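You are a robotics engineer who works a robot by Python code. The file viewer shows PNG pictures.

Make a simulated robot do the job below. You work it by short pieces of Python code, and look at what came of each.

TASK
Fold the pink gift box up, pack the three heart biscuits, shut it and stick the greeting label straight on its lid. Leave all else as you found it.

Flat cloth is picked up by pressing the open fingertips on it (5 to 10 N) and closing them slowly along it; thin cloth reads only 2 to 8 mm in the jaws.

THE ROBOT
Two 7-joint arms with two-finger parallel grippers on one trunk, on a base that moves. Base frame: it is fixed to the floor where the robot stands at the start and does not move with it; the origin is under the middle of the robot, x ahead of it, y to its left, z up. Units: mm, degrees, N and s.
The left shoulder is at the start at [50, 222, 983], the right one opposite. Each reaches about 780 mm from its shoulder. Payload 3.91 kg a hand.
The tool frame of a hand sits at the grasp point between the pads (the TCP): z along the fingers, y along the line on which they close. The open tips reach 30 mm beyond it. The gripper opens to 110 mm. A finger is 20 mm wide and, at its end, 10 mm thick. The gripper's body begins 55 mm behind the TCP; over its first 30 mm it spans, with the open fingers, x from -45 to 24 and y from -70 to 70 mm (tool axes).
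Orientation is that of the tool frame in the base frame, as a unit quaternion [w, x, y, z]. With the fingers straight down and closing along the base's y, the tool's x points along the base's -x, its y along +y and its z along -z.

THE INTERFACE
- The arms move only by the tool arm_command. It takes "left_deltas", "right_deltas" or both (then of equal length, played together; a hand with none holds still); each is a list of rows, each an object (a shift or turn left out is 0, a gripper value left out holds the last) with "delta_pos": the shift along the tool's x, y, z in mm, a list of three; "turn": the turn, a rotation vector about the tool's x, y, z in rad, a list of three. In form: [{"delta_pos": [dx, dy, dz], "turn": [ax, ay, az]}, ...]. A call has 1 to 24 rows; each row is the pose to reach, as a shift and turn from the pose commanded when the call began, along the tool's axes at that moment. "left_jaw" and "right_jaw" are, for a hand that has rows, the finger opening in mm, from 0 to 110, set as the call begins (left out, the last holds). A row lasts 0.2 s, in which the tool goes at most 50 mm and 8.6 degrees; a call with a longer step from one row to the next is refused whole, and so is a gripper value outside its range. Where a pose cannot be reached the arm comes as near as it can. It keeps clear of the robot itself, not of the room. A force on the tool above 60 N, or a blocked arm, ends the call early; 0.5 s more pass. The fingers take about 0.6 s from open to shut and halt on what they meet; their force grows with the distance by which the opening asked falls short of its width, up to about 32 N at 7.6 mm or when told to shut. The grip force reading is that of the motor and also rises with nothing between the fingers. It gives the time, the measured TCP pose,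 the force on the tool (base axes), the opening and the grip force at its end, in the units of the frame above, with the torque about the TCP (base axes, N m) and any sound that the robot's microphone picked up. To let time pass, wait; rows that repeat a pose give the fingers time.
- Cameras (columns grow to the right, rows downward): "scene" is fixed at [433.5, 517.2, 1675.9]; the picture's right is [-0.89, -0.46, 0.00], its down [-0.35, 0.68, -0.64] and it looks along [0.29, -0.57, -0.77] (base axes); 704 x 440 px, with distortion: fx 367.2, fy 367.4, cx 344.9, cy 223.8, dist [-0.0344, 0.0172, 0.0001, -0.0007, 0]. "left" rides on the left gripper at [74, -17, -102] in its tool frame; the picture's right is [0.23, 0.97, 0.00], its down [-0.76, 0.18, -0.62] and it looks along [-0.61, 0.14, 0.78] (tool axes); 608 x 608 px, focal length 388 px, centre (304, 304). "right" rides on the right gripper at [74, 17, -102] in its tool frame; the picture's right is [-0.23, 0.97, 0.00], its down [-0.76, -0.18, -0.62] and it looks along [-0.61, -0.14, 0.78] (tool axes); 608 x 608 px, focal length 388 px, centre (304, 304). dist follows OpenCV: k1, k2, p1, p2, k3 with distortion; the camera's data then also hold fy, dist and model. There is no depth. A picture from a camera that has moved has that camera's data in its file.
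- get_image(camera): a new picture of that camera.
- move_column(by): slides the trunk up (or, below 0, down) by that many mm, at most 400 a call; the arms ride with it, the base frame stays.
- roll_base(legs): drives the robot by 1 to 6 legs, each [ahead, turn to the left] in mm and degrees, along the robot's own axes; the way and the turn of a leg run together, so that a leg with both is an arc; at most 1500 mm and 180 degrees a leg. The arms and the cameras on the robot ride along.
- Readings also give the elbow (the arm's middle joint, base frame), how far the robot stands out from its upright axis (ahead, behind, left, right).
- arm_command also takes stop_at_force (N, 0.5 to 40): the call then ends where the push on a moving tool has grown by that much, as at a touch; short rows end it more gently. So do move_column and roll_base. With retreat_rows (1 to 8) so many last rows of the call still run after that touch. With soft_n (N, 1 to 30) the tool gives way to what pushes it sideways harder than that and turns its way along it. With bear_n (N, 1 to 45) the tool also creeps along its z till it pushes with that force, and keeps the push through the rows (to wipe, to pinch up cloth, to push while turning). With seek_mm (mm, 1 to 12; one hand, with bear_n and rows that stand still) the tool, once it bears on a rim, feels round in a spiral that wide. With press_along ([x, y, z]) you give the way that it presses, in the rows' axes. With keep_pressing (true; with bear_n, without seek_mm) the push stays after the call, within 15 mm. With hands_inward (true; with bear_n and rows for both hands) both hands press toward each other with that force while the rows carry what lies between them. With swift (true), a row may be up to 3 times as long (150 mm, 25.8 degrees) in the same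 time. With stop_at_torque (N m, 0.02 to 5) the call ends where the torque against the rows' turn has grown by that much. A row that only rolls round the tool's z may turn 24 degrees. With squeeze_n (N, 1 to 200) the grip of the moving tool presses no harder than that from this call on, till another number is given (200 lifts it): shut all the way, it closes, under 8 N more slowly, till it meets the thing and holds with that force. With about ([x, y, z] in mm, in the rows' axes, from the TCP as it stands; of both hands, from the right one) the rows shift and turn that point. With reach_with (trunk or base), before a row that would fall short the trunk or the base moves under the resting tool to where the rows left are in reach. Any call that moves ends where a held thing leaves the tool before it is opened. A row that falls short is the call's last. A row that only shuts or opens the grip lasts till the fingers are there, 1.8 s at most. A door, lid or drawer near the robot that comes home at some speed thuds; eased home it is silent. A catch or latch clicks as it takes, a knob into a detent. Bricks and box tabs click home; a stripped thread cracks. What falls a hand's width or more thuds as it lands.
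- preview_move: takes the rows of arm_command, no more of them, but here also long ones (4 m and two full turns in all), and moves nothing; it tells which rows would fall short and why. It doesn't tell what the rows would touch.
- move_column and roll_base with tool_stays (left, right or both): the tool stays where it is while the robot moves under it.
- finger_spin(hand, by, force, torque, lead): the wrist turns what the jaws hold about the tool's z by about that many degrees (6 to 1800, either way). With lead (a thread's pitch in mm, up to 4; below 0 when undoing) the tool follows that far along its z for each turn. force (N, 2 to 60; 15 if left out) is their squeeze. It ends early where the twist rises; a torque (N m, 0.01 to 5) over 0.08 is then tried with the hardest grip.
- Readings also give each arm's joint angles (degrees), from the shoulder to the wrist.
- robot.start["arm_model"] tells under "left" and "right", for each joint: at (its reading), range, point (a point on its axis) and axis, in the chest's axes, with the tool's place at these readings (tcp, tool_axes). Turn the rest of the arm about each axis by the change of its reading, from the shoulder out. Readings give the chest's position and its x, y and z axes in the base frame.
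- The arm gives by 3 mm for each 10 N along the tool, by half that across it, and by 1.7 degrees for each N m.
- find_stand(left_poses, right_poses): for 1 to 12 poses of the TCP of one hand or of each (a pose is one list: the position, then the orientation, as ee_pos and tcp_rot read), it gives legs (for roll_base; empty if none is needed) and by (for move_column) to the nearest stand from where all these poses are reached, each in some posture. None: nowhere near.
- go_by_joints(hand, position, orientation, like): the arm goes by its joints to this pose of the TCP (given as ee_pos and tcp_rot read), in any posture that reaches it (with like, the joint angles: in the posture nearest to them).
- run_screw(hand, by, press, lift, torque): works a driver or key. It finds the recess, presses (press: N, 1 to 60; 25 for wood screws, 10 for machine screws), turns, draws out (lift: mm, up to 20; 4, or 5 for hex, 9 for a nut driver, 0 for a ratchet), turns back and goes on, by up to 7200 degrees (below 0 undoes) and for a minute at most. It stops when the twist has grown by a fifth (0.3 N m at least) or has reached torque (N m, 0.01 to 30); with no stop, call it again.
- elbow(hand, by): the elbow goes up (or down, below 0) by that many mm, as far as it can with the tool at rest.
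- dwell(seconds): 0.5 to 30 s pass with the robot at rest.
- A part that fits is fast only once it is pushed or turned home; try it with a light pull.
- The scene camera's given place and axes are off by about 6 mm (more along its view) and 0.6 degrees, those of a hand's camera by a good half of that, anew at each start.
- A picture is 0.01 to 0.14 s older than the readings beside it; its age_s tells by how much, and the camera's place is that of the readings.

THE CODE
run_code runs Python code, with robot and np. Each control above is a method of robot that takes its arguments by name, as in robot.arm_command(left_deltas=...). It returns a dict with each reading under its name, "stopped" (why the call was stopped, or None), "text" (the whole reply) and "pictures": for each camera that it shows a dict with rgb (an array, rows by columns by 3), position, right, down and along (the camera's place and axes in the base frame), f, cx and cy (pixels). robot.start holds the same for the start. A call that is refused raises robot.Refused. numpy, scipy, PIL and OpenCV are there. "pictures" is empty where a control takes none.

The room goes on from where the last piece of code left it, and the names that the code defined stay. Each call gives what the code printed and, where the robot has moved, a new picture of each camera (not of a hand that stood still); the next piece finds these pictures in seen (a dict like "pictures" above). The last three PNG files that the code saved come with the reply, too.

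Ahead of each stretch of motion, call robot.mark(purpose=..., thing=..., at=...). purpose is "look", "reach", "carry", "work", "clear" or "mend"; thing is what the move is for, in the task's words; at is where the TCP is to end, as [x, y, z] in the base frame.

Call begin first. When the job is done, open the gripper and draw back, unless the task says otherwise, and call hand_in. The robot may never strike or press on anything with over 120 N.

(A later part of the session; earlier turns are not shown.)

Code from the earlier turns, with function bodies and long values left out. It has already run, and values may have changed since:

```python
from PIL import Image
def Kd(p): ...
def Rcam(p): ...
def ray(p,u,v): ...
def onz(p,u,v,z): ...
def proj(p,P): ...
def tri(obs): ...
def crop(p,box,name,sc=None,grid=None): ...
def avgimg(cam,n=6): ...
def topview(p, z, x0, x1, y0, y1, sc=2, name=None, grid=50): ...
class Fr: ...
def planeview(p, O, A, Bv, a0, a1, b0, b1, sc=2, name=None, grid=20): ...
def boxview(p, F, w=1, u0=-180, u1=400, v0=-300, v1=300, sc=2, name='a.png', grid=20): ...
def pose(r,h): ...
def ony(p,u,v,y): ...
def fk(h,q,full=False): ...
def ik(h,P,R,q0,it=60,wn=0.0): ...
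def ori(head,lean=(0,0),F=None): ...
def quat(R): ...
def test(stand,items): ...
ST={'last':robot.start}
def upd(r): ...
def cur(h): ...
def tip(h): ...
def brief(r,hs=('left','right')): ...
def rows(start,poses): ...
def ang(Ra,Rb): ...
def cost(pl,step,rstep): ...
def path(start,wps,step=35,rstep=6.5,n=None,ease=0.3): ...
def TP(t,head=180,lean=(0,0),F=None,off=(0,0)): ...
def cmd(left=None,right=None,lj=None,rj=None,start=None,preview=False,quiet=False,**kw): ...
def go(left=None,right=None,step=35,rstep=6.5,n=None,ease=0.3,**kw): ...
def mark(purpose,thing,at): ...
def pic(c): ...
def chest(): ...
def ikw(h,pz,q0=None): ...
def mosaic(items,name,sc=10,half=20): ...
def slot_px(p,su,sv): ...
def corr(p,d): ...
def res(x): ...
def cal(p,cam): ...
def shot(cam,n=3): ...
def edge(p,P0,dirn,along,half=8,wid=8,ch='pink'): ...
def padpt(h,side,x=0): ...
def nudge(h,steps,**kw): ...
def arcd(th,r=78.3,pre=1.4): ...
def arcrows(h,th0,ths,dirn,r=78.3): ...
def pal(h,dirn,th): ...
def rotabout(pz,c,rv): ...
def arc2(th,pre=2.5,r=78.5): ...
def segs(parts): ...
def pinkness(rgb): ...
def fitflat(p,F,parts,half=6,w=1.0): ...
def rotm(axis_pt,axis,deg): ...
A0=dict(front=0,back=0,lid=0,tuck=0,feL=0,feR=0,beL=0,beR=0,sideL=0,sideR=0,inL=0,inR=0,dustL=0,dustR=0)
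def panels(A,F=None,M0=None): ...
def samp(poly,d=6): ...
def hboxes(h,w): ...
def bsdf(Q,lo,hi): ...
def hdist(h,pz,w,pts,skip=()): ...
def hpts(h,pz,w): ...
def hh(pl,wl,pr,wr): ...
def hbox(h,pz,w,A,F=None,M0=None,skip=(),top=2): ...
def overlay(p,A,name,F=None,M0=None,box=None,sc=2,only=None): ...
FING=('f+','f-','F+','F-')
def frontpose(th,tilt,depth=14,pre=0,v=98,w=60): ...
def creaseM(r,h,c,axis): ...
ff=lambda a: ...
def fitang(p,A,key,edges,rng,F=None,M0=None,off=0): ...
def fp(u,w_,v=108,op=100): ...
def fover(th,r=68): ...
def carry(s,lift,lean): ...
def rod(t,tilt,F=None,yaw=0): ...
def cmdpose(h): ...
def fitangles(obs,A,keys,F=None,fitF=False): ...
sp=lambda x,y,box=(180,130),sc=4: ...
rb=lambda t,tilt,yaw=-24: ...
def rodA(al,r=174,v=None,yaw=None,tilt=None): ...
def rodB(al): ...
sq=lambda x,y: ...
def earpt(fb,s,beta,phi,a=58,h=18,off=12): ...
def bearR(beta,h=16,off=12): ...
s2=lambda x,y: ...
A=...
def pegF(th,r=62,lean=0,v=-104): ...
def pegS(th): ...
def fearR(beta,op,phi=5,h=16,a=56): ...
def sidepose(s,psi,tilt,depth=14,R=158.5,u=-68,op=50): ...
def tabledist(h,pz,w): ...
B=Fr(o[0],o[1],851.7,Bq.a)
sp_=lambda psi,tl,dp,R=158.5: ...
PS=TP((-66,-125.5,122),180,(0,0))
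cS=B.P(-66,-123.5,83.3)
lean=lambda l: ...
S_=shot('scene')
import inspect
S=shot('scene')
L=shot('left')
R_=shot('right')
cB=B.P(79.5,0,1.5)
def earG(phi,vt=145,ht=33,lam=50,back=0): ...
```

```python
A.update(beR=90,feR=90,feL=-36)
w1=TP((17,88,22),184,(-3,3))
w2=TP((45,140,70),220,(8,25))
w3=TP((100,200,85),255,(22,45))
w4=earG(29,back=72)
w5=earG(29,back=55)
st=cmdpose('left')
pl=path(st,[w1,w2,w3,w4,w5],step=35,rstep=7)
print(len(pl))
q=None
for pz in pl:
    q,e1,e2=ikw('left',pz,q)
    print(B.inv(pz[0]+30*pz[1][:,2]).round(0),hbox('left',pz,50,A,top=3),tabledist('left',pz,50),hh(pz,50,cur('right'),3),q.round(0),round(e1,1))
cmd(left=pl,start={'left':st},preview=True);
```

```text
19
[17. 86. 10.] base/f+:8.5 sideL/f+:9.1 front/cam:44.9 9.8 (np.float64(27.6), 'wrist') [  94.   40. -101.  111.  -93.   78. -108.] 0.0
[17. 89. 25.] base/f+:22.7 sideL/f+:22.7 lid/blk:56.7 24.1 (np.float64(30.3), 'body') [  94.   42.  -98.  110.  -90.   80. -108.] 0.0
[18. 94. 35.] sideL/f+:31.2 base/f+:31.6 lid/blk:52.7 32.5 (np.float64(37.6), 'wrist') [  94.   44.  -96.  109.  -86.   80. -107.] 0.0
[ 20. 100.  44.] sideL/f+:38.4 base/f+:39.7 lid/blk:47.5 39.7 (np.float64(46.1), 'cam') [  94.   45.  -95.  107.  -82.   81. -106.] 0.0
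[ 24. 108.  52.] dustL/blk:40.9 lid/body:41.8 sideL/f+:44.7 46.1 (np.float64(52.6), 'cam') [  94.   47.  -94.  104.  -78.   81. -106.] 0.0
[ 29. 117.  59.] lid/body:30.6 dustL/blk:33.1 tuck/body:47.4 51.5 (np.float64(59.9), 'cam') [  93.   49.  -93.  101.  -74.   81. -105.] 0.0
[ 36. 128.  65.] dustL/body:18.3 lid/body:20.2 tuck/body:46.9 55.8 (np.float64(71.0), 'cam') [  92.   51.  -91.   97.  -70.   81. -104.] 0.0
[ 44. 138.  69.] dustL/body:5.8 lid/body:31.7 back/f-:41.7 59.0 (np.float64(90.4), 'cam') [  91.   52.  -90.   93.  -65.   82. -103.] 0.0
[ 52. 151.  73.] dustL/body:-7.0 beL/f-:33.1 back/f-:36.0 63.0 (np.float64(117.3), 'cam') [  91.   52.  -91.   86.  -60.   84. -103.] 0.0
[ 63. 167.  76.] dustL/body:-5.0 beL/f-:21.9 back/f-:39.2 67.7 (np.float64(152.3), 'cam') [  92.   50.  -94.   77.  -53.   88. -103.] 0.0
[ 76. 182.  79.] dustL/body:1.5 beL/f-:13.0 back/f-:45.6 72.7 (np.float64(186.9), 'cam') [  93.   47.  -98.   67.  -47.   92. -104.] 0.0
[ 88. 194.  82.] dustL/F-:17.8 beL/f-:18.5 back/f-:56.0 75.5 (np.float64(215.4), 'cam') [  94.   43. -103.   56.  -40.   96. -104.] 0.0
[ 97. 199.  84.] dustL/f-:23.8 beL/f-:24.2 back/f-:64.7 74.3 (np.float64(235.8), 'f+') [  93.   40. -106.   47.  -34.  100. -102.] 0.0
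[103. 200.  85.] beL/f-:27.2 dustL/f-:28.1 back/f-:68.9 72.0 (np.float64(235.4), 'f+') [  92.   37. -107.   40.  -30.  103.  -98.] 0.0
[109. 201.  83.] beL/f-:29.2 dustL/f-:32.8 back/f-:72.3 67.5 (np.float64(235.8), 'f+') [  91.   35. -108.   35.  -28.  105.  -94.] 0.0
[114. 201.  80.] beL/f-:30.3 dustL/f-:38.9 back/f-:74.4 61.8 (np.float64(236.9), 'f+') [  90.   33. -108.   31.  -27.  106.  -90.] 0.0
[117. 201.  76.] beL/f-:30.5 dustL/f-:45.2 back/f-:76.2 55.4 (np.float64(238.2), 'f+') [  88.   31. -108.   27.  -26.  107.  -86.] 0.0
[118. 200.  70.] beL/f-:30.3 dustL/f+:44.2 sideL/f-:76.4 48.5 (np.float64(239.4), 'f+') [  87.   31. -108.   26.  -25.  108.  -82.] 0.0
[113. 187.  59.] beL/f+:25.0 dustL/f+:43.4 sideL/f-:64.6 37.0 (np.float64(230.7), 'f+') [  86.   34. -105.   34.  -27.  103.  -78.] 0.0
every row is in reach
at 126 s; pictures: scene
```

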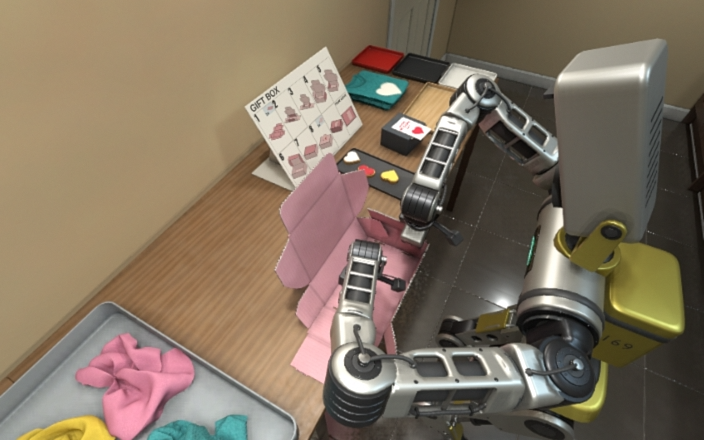

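```python
w1=TP((16,92,20),186,(-4,5))
w2=TP((24,160,50),220,(2,28))
w3=TP((66,208,62),254,(12,46))
w4=TP((108,212,60),270,(0,50)); w4=(B.P(108,212,62)-30*earG(27)[1][:,2],earG(27)[1])
w5=earG(28,back=45)
pl=path(st,[w1,w2,w3,w4,w5],step=35,rstep=7.2)
print(len(pl))
q=None
for pz in pl:
    q,e1,e2=ikw('left',pz,q)
    print(B.inv(pz[0]+30*pz[1][:,2]).round(0),hbox('left',pz,44,A,top=3),tabledist('left',pz,44),hh(pz,44,cur('right'),3)[0],q.round(0),round(e1,1))
cmd(left=pl,start={'left':st},preview=True);
```

```text
19
[16. 88. 10.] base/f+:7.5 sideL/f+:8.5 front/cam:43.7 8.8 32.4 [  93.   42. -100.  112.  -93.   77. -107.] 0.0
[16. 95. 23.] base/f+:18.7 sideL/f+:18.7 back/f-:56.5 20.0 38.1 [  92.   45.  -96.  112.  -91.   78. -107.] 0.0
[ 15. 103.  29.] sideL/f+:24.0 base/f+:25.0 lid/blk:56.8 25.4 50.0 [  91.   48.  -94.  111.  -88.   78. -106.] 0.0
[ 15. 113.  35.] sideL/f+:27.8 base/f+:31.6 dustL/blk:53.9 29.1 65.4 [  90.   51.  -92.  110.  -85.   78. -106.] 0.0
[ 16. 125.  40.] sideL/f+:30.7 base/f+:39.4 lid/body:49.2 32.1 77.8 [  88.   54.  -89.  109.  -81.   77. -105.] 0.0
[ 18. 138.  44.] sideL/f+:33.0 dustL/body:42.0 lid/body:44.7 34.4 90.4 [  86.   58.  -87.  107.  -78.   77. -105.] 0.0
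[ 21. 151.  47.] dustL/body:34.5 sideL/f+:34.8 inL/f+:45.0 36.1 104.0 [  83.   61.  -84.  105.  -74.   76. -105.] 0.0
[ 25. 163.  51.] dustL/body:26.6 sideL/f+:36.7 inL/f+:41.2 38.0 119.6 [  81.   63.  -82.  102.  -69.   76. -104.] 0.0
[ 30. 176.  54.] dustL/body:30.7 sideL/f+:40.0 inL/f+:40.7 41.3 139.0 [  81.   62.  -82.   96.  -64.   79. -103.] 0.0
[ 39. 189.  56.] beL/f-:36.0 dustL/body:36.0 inL/f+:43.8 45.2 165.3 [  81.   61.  -83.   88.  -58.   82. -102.] 0.0
[ 50. 200.  59.] beL/f-:25.8 dustL/body:36.7 inL/f+:48.0 49.3 194.2 [  82.   60.  -86.   81.  -52.   84. -100.] 0.0
[ 61. 207.  61.] beL/f-:17.8 dustL/body:46.5 inL/f+:52.0 53.4 216.9 [ 83.  57. -88.  73. -47.  87. -98.] 0.0
[ 71. 209.  62.] beL/f-:13.0 dustL/f-:54.0 inL/f+:55.7 55.0 232.0 [ 84.  54. -91.  67. -43.  89. -95.] 0.0
[ 83. 210.  63.] beL/f-:12.4 dustL/cam:48.0 sideL/f-:57.8 51.8 244.4 [ 86.  50. -95.  59. -39.  92. -91.] 0.0
[ 94. 211.  63.] beL/f-:15.6 dustL/cam:51.5 inL/f+:60.7 48.8 246.4 [ 87.  46. -99.  51. -35.  95. -89.] 0.0
[102. 212.  63.] beL/f-:20.7 dustL/cam:56.5 inL/f+:62.8 46.0 248.3 [  88.   41. -102.   43.  -32.   99.  -86.] 0.0
[107. 212.  62.] beL/f-:24.3 dustL/cam:60.3 inL/f+:64.8 43.5 249.1 [  87.   38. -105.   37.  -29.  102.  -83.] 0.0
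[108. 207.  61.] beL/f-:22.7 dustL/f+:58.3 sideL/f-:62.8 40.6 246.0 [  87.   37. -105.   35.  -28.  103.  -80.] 0.0
[109. 179.  54.] beL/f-:20.7 dustL/cam:37.3 back/f-:57.0 33.8 226.6 [  85.   36. -102.   40.  -29.   99.  -77.] 0.0
every row is in reach
at 126 s; pictures: scene
```

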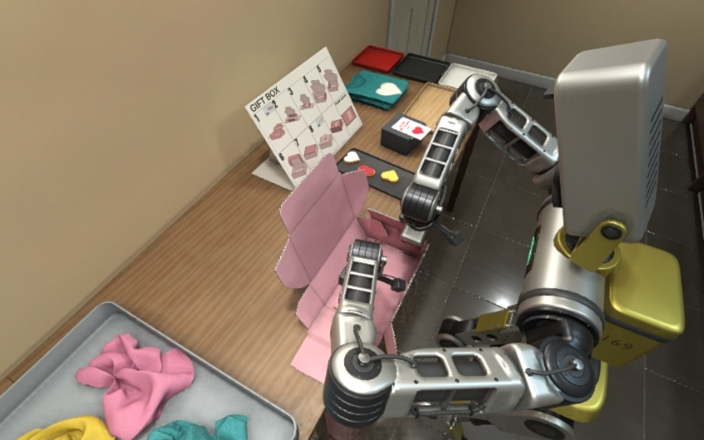

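```python
w3=TP((66,212,62),254,(12,46)); w4=(B.P(108,216,63)-30*earG(27)[1][:,2],earG(27)[1])
pl=path(st,[w1,w2,w3,w4,w5],step=35,rstep=7.2,n=20)
mark('reach','back wall of the pink gift box, by its left ear',earG(28))
r=cmd(left=pl,start={'left':st})
S=shot('scene'); L=shot('left'); R_=shot('right')
overlay(S,A,'s.png',box=(250,140,440,380),sc=4); overlay(L,A,'l.png',sc=2); overlay(R_,A,'r.png',sc=2)
```

```text
t=130.6 stopped=None
  left: tipB=[106.  183.1  56.9] zB=[-0.302 -0.766 -0.567] head=-60.5 F_B=[ 1.3 -0.8 -0.5] T_B=[-0.01 -0.02  0.05] w=59.8 g=0.0 q=[89, 37, -110, 42, -23, 97, -78]
  right: tipB=[ -65.  -108.9  117.6] zB=[-0.001 -0.45  -0.893] head=-179.7 F_B=[0.3 0.5 2.5] T_B=[ 0.02 -0.11  0.05] w=2.4 g=31.9 q=[116, 8, -104, 105, -66, 101, -88]
  > left joints allow a turn about the tool's z of: [100.0, -260.0]
at 131 s; pictures: scene, left, s.png, l.png, r.png
```

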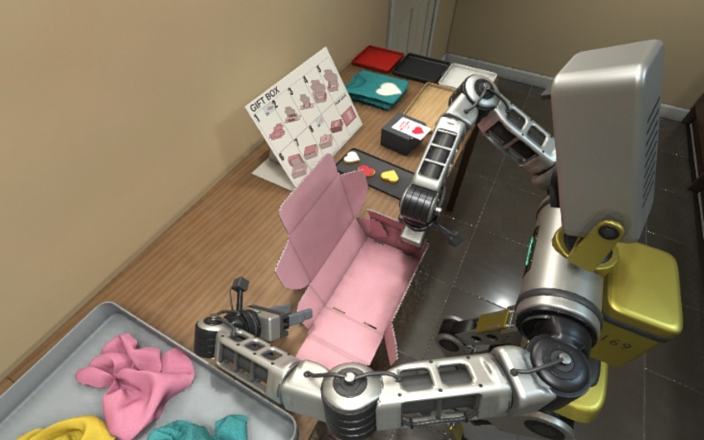

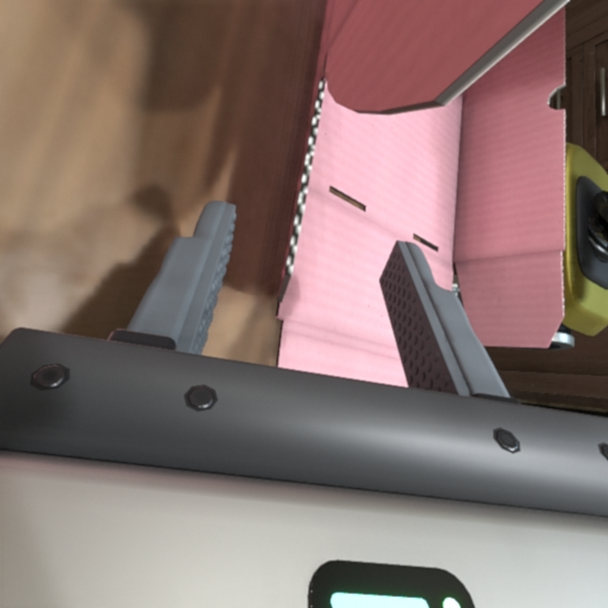

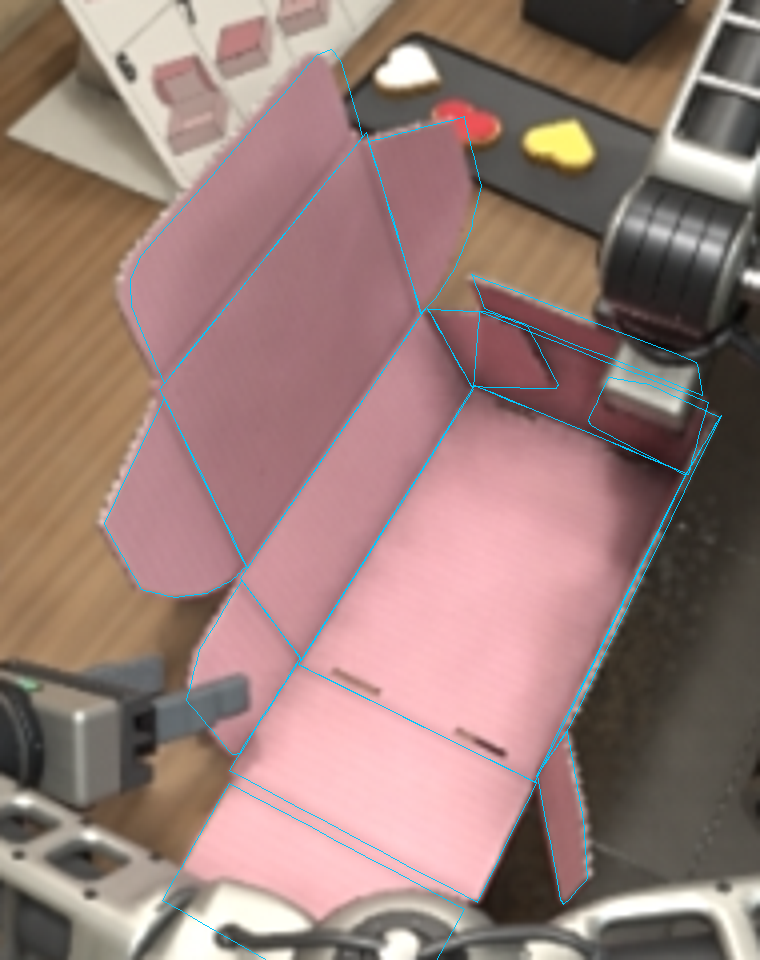

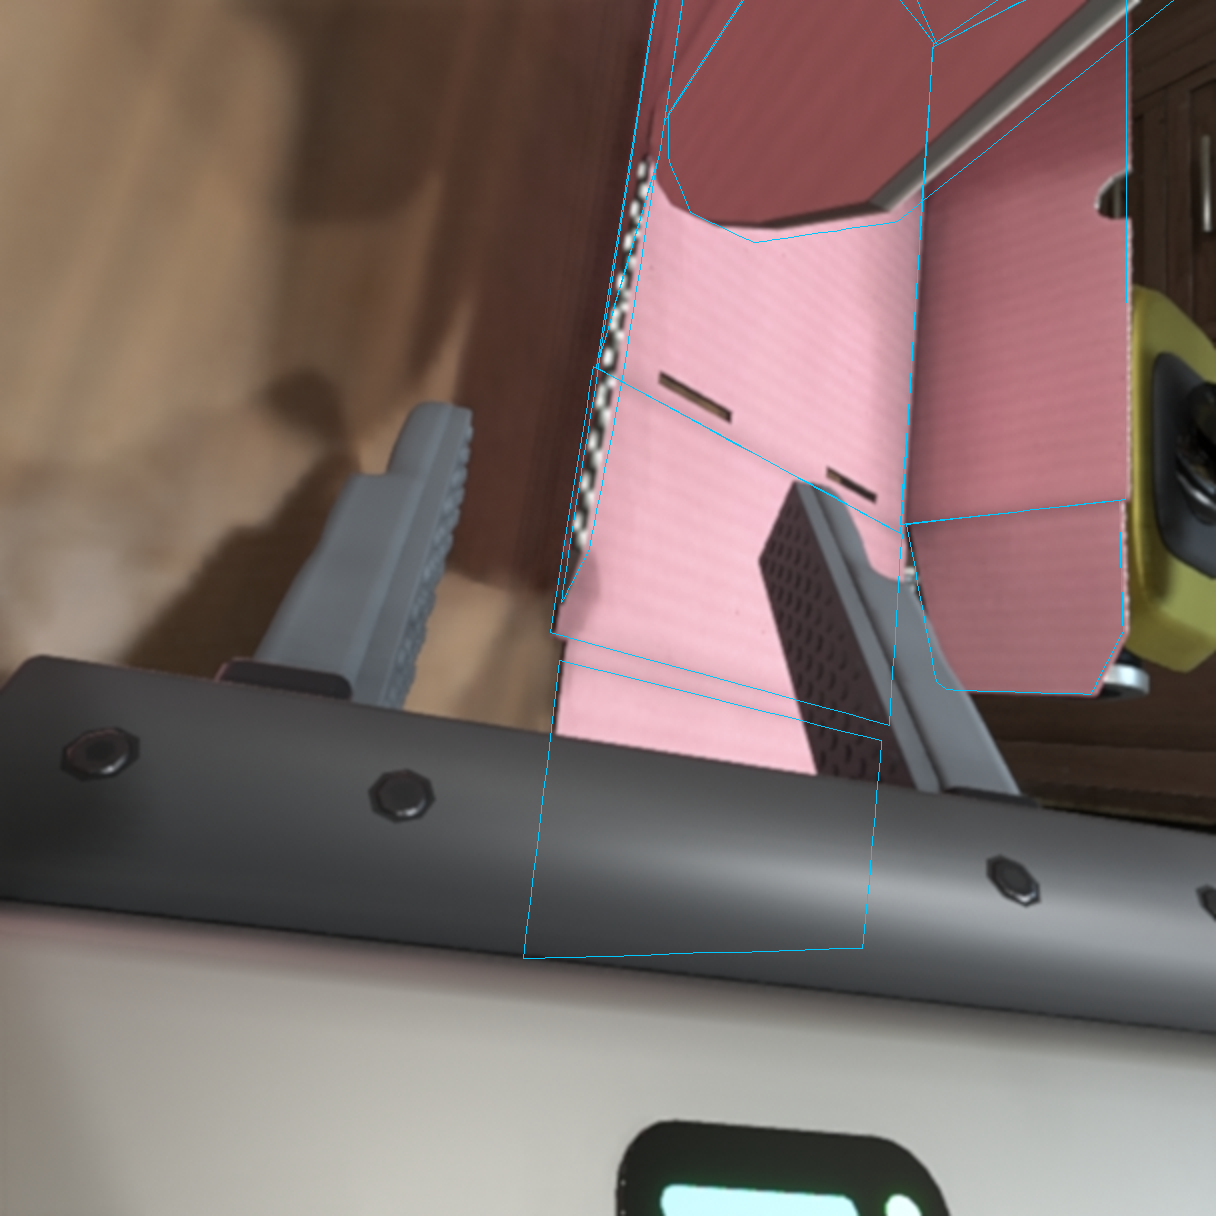

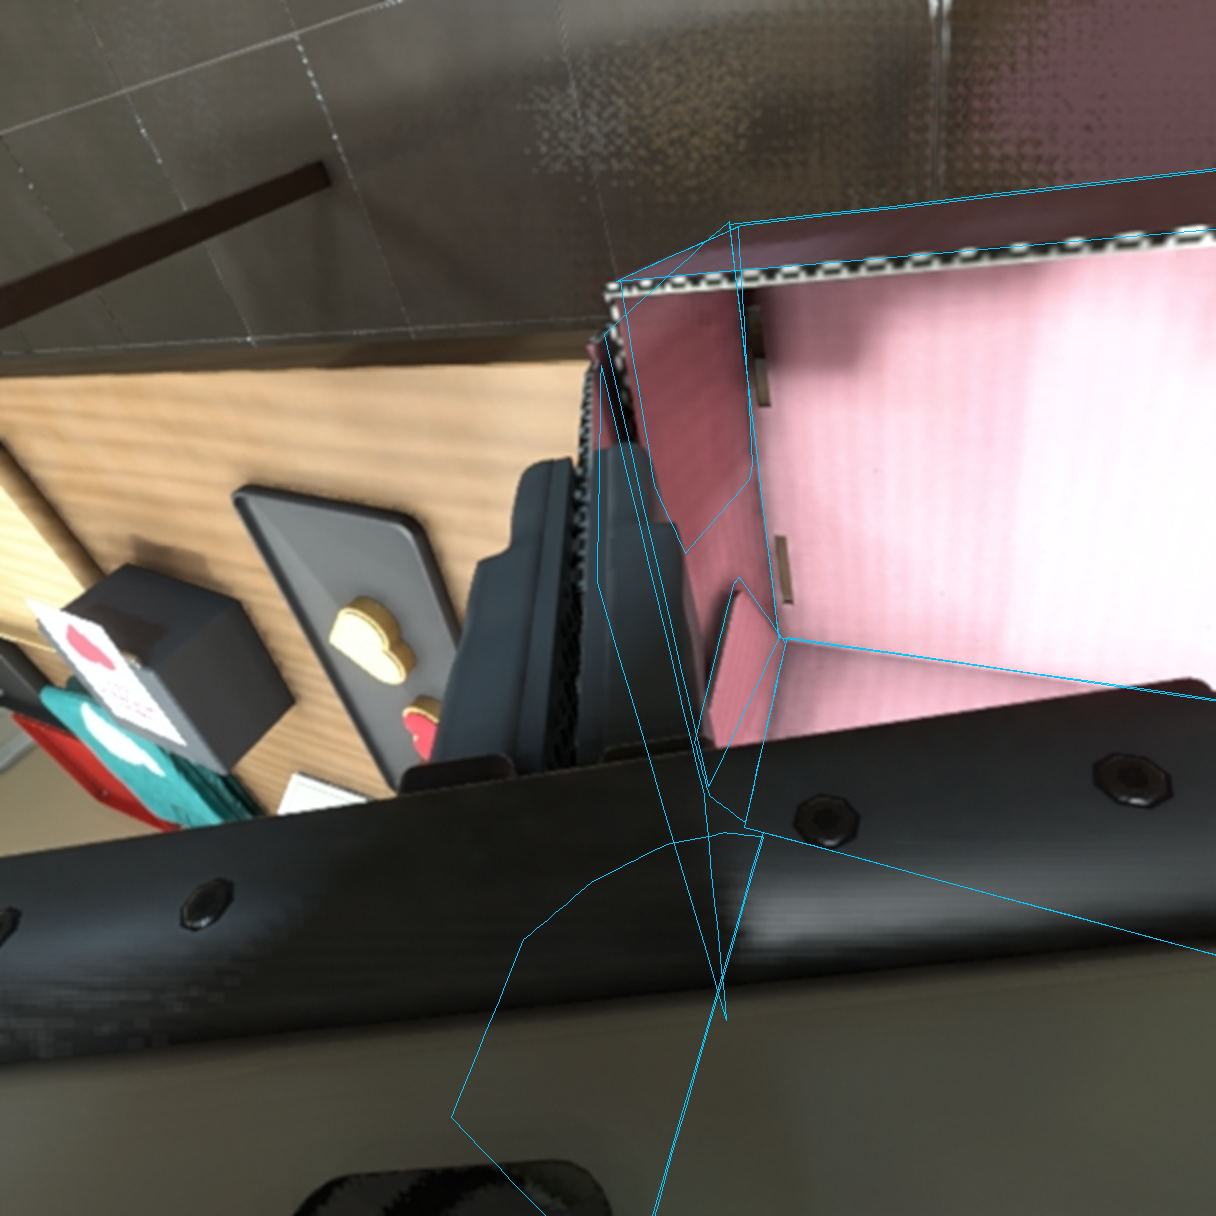

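```python
g=earG(29.5); g=(g[0]+B.D(0.7,0,0),g[1])
r=cmd(left=path(cur('left'),[g],n=4),lj=30)
r=cmd(left=[cur('left')],lj=0)
L=shot('left'); overlay(L,A,'l.png',sc=2)
```

```text
t=131.8 stopped=None
  left: tipB=[ 98.  146.3  26.9] zB=[-0.314 -0.767 -0.559] head=-59.7 F_B=[-0.2 -0.   0.3] T_B=[-0.04  0.01  0.02] w=29.5 g=0.1 q=[86, 37, -110, 49, -24, 90, -76]
  right: tipB=[ -65.  -108.9  117.6] zB=[-0.001 -0.45  -0.893] head=-179.7 F_B=[0.5 0.5 2.9] T_B=[ 0.06 -0.08  0.1 ] w=2.4 g=32.4 q=[116, 8, -104, 105, -66, 101, -88]
  > left joints allow a turn about the tool's z of: [100.0, -260.0]
t=132.3 stopped=None
  left: tipB=[ 97.5 145.4  28.7] zB=[-0.319 -0.767 -0.557] head=-59.6 F_B=[-1.4  0.4  3.2] T_B=[-0.07  0.18 -0.14] w=2.3 g=32.0 q=[86, 37, -110, 49, -23, 90, -76]
  right: tipB=[ -65.  -108.8  117.6] zB=[-0.002 -0.448 -0.894] head=-179.8 F_B=[0.8 0.3 3.2] T_B=[ 0.06 -0.12 -0.03] w=2.4 g=32.2 q=[116, 8, -104, 105, -66, 100, -88]
  > left joints allow a turn about the tool's z of: [100.0, -260.0]
at 132 s; pictures: scene, left, l.png
```

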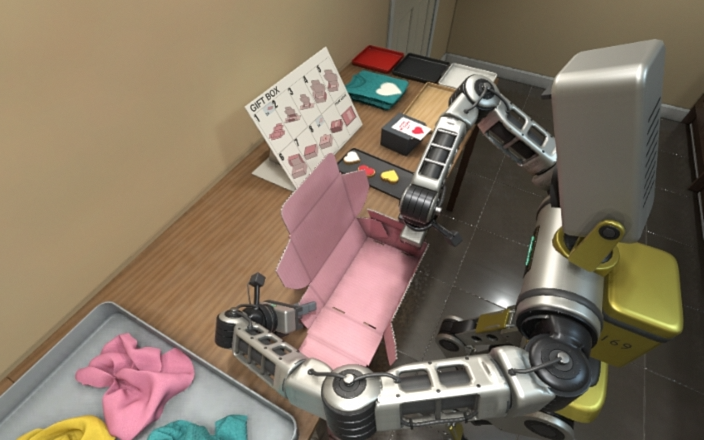

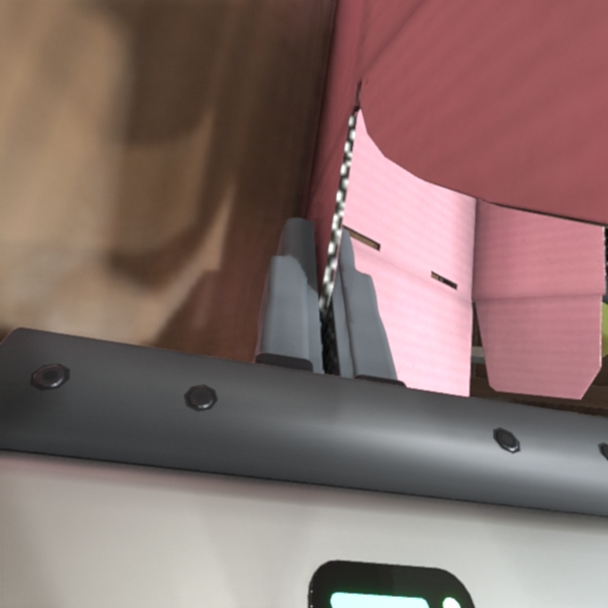

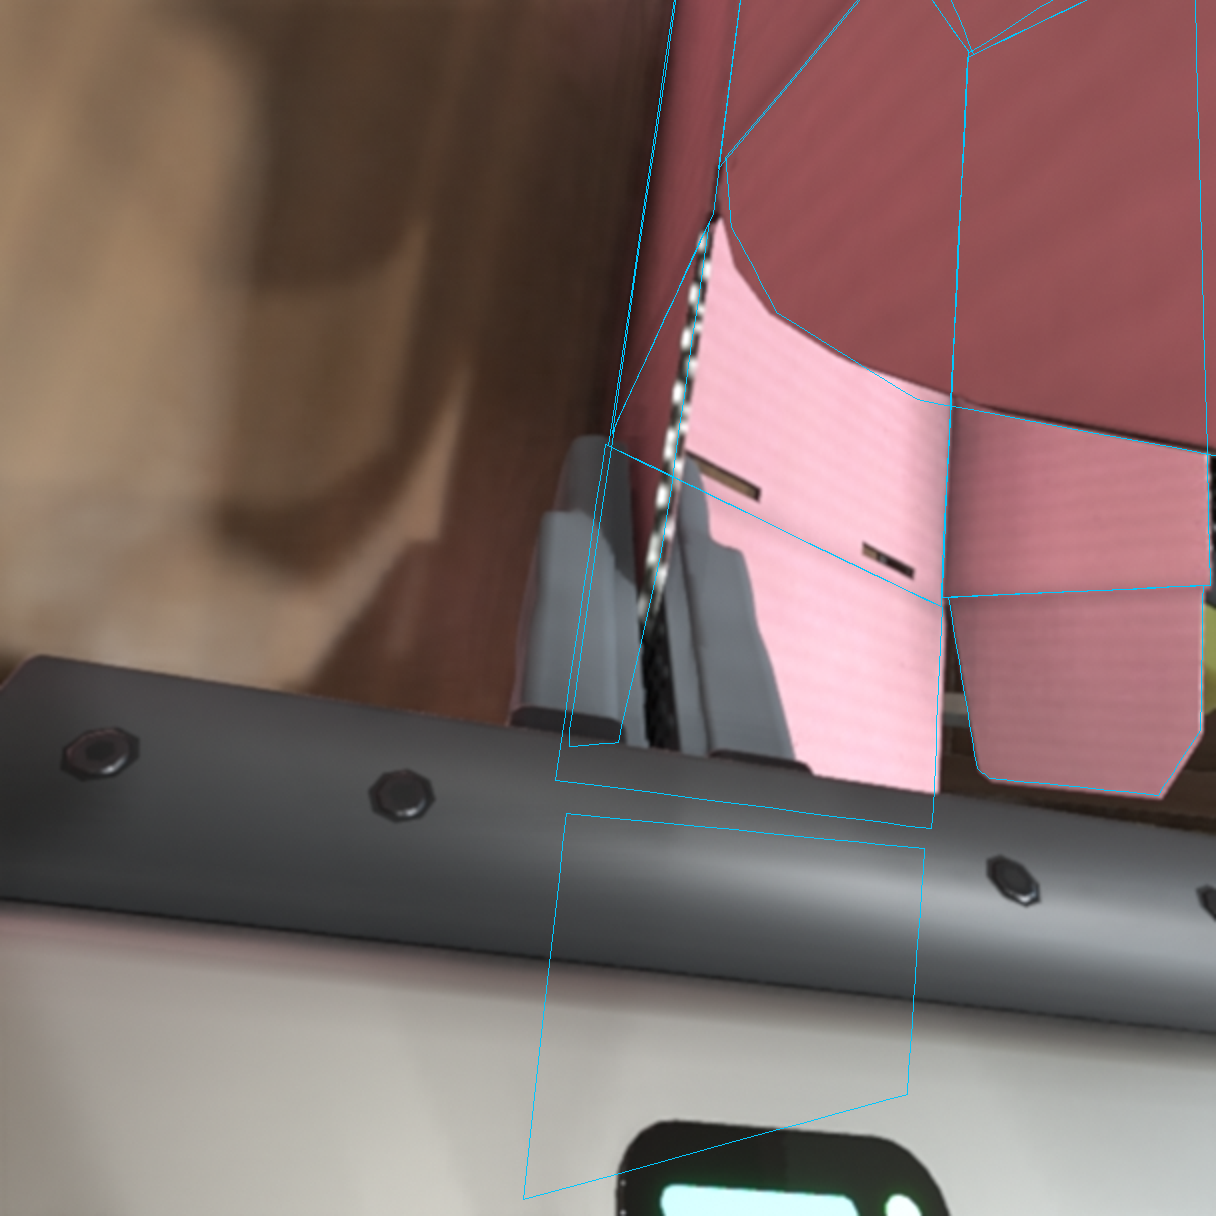

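```python
J=50; UR=-12
def wallpt(s,psi,th,rho,u=0,out=3):
    """point on the outer face of the inner wall, rho from the first spine crease; s=+1 left, -1 right"""
    e=lambda a:np.array([np.cos(np.radians(a)),np.sin(np.radians(a))]); n=lambda a:np.array([np.sin(np.radians(a)),-np.cos(np.radians(a))])
    p=np.array([123.5,1.5])+78.5*e(psi)+6.7*e(psi+th/2)+(rho-6.7)*e(psi+th)+out*n(psi+th)
    return np.array([u,s*p[0],p[1]])
def innerF(s,t,lo,J=J,back=9,lu=-6):
    """pose with the tip corner of the inner finger at t; lo = outward lean"""
    return TP(t,180,(lu,s*lo),off=(0,-s*(J/2+back)))
for psi,th in ((47,13),(60,14),(75,17),(90,22),(90,35),(90,60),(90,90),(90,120),(90,140)): print(psi,th,wallpt(-1,psi,th,82).round(0),wallpt(-1,psi,th,62).round(0))
c0=cur('right'); print('now inner corner',B.inv(c0[0]+c0[1]@np.array([0,J/2+9,30])))
W=[innerF(-1,(-58,-118,140),-15,lu=-1),innerF(-1,(-42,-175,160),0,lu=-3),innerF(-1,(-25,-222,150),14,lu=-5),innerF(-1,(-14,-240,125),22),
   innerF(-1,(UR,-222,111),24)]
pl=path(c0,W,step=30,rstep=7)
print(len(pl)); q=None
for pz in pl:
    q,e1,e2=ikw('right',pz,q)
    A2={**A,'sideR':47,'inR':13}
    print(B.inv(pz[0]+pz[1]@np.array([0,J/2+9,30])).round(0),B.inv(pz[0]+pz[1]@np.array([0,-J/2,30])).round(0),hbox('right',pz,J,A2,top=2),'|',hbox('right',pz,J,A,skip=FING,top=1),q.round(0),round(e1,1))
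```

```text
47 13 [   0. -221.  128.] [   0. -211.  111.]
60 14 [   0. -189.  147.] [   0. -183.  128.]
75 17 [   0. -145.  159.] [   0. -146.  139.]
90 22 [  0. -97. 158.] [   0. -104.  139.]
90 35 [  0. -81. 150.] [  0. -92. 133.]
90 60 [  0. -56. 126.] [  0. -74. 116.]
90 90 [  0. -43.  88.] [  0. -63.  88.]
90 120 [  0. -51.  48.] [  0. -68.  58.]
90 140 [  0. -67.  27.] [  0. -79.  42.]
now inner corner [-65.17422126 -78.41745159 102.35149071]
9
[-63. -91. 118.] [ -63. -145.  141.] front/f+:44.7 feR/f+:47.7 | inR/body:52.8 [ 127.   11. -111.  109.  -60.   91.  -94.] 0.0
[ -60. -107.  133.] [ -60. -163.  151.] inR/f-:52.9 feR/f+:56.0 | inR/body:61.3 [ 128.   19. -110.  113.  -61.   90.  -96.] 0.0
[ -55. -129.  145.] [ -56. -187.  157.] inR/f-:38.2 feR/f+:66.6 | inR/body:69.4 [ 127.   29. -107.  117.  -63.   90.  -98.] 0.0
[ -47. -158.  156.] [ -47. -217.  161.] inR/f-:32.3 feR/f+:85.3 | inR/body:88.0 [ 125.   41. -104.  120.  -66.   89. -104.] 0.0
[ -38. -188.  160.] [ -38. -247.  157.] inR/f+:38.1 sideR/f+:103.0 | inR/body:114.8 [ 120.   53. -100.  122.  -69.   89. -111.] 0.0
[ -28. -215.  153.] [ -28. -273.  142.] inR/f+:23.4 sideR/f+:102.2 | dustR/body:126.2 [ 112.   64.  -93.  123.  -71.   86. -119.] 0.0
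[ -19. -233.  139.] [ -18. -290.  121.] inR/f+:17.7 sideR/f+:98.4 | dustR/body:123.7 [ 101.   71.  -86.  122.  -73.   83. -127.] 0.0
[ -14. -239.  123.] [ -12. -294.  100.] inR/f+:20.4 sideR/f+:89.2 | dustR/body:121.9 [  91.   74.  -80.  121.  -74.   79. -132.] 0.0
[ -12. -222.  111.] [ -11. -276.   87.] inR/f+:8.8 sideR/f+:68.8 | dustR/body:110.6 [  85.   73.  -77.  122.  -76.   76. -130.] 0.0
at 132 s; pictures: none, as the robot has not moved
```

```python
W=[innerF(-1,(-58,-118,142),-15,lu=-1),innerF(-1,(-42,-175,166),0,lu=-3),innerF(-1,(-24,-226,154),15,lu=-5)]
pl=path(c0,W,step=28,rstep=6.5)
mark('reach','right side wall of the pink gift box, from outside',W[-1])
r=cmd(right=pl,rj=J)
S=shot('scene'); R_=shot('right')
print(fitang(S,{**A,'inR':0},'sideR',[('sideR',1),('sideR',3)],np.arange(30,92,1.)))
overlay(S,{**A,'sideR':50,'inR':13},'s.png',box=(250,140,440,380),sc=4); overlay(R_,{**A,'sideR':50,'inR':13},'r.png',sc=2)
```

```text
t=134.8 stopped=None
  left: tipB=[ 98.7 146.5  28.2] zB=[-0.315 -0.771 -0.553] head=-59.4 F_B=[-0.6 -0.1  3.5] T_B=[-0.14  0.1   0.02] w=2.3 g=32.1 q=[86, 37, -110, 49, -23, 90, -76]
  right: tipB=[ -31.7 -258.   147.9] zB=[ 0.085  0.256 -0.963] head=179.0 F_B=[-0.6 -0.   1.3] T_B=[-0.03  0.01 -0.02] w=50.2 g=0.1 q=[112, 69, -94, 124, -70, 84, -122]
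  > right joints allow a turn about the tool's z of: [300.0, -50.0]
[(71.0, 354), (69.0, 354)]
at 135 s; pictures: scene, right, s.png, r.png
```

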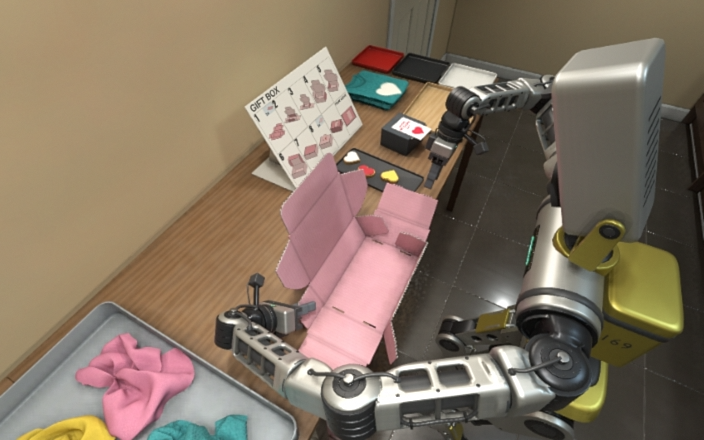

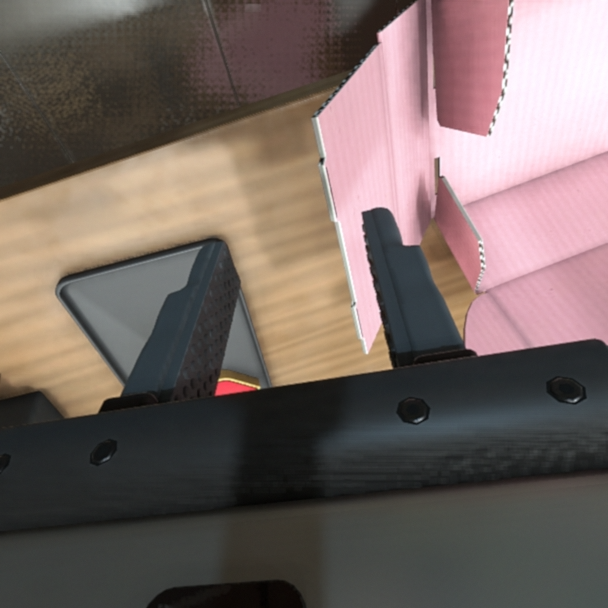

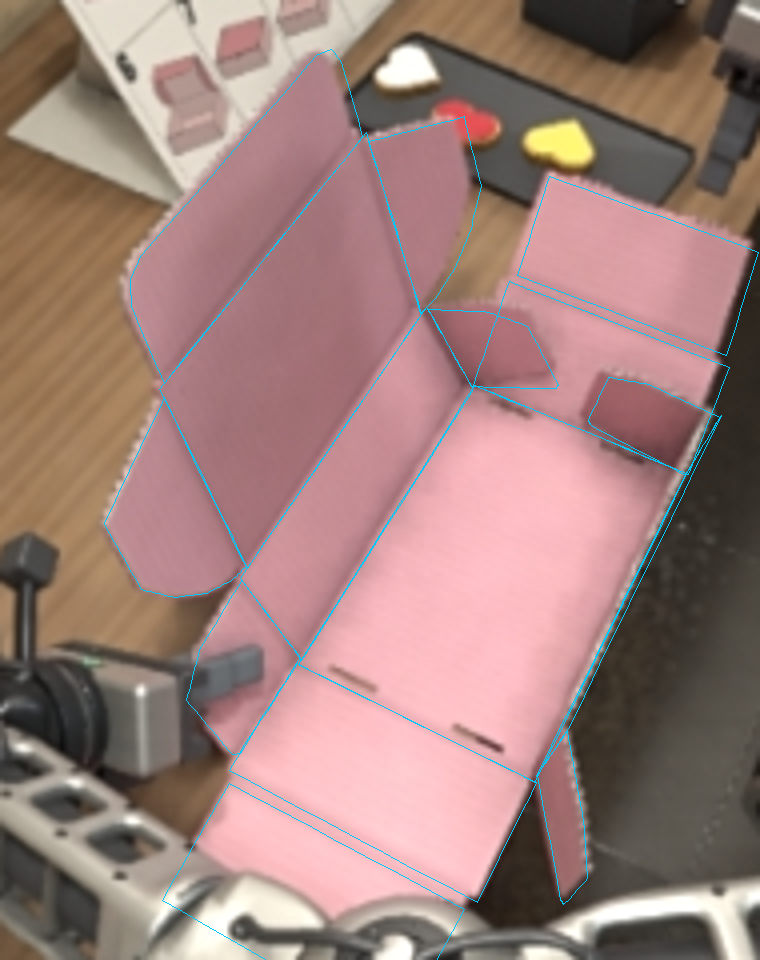

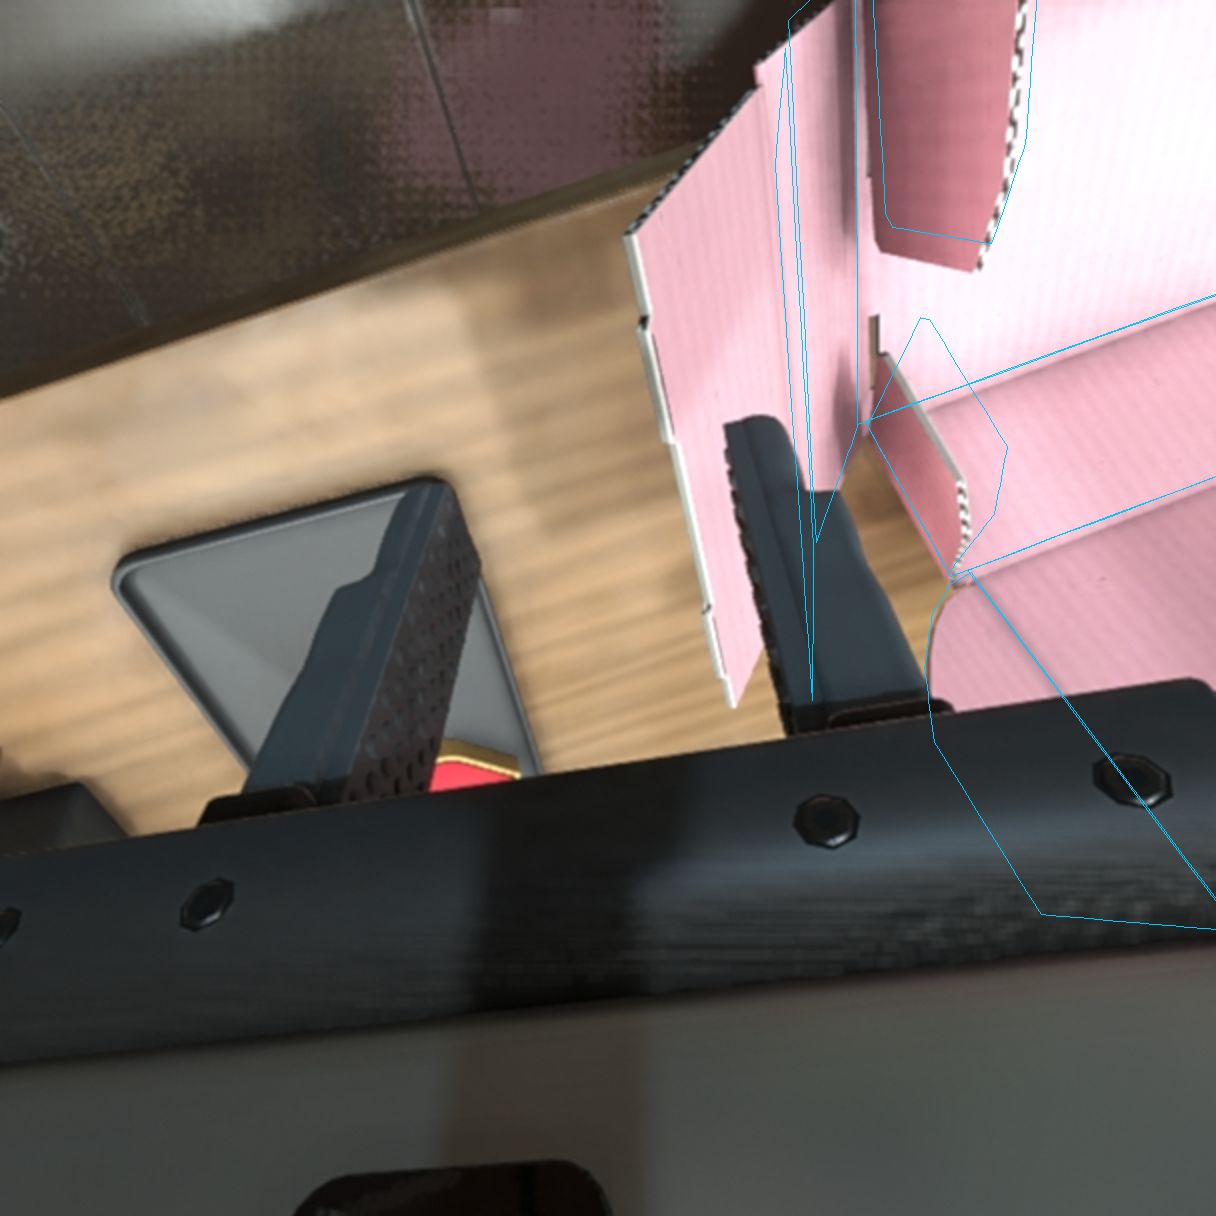

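```python
spp=lambda x,y:sp(x,y,(250,140),4)
hp=lambda x,y:(x/2-.5,y/2-.5)
obs=[(R_,'inR',3,hp(631,236)),(R_,'inR',2,hp(732,706)),(R_,'sideR',3,hp(757,68)),(R_,'sideR',1,hp(866,436)),(R_,'feR',3,hp(981,270)),(R_,'beR',3,hp(963,483)),
     (S,'inR',2,spp(546,174)),(S,'inR',3,spp(752,241)),(S,'sideR',2,spp(500,280)),(S,'sideR',3,spp(722,360))]
A2,F2=fitangles(obs,{**A,'sideR':45,'inR':5},['sideR','inR','feR','beR'],fitF=True)
overlay(S,A2,'s.png',F=F2,box=(250,140,440,380),sc=4); overlay(R_,A2,'r.png',F=F2,sc=2)
print(wallpt(-1,A2['sideR'],A2['inR'],82))
```

```text
{'sideR': np.float64(44.1), 'inR': np.float64(4.1), 'feR': np.float64(87.3), 'beR': np.float64(77.1)} [4.  1.2 1.3] res [ 0.1  0.8  0.4 -1.5 -0.1 -0.7 -0.8  0.9  0.   0.1 -0.1 -0.3  0.3 -0.4
 -0.1  0.4 -0.   0.1 -0.5  0.4]
[   0.         -236.81326872  115.22171479]
at 135 s; pictures: s.png, r.png
```

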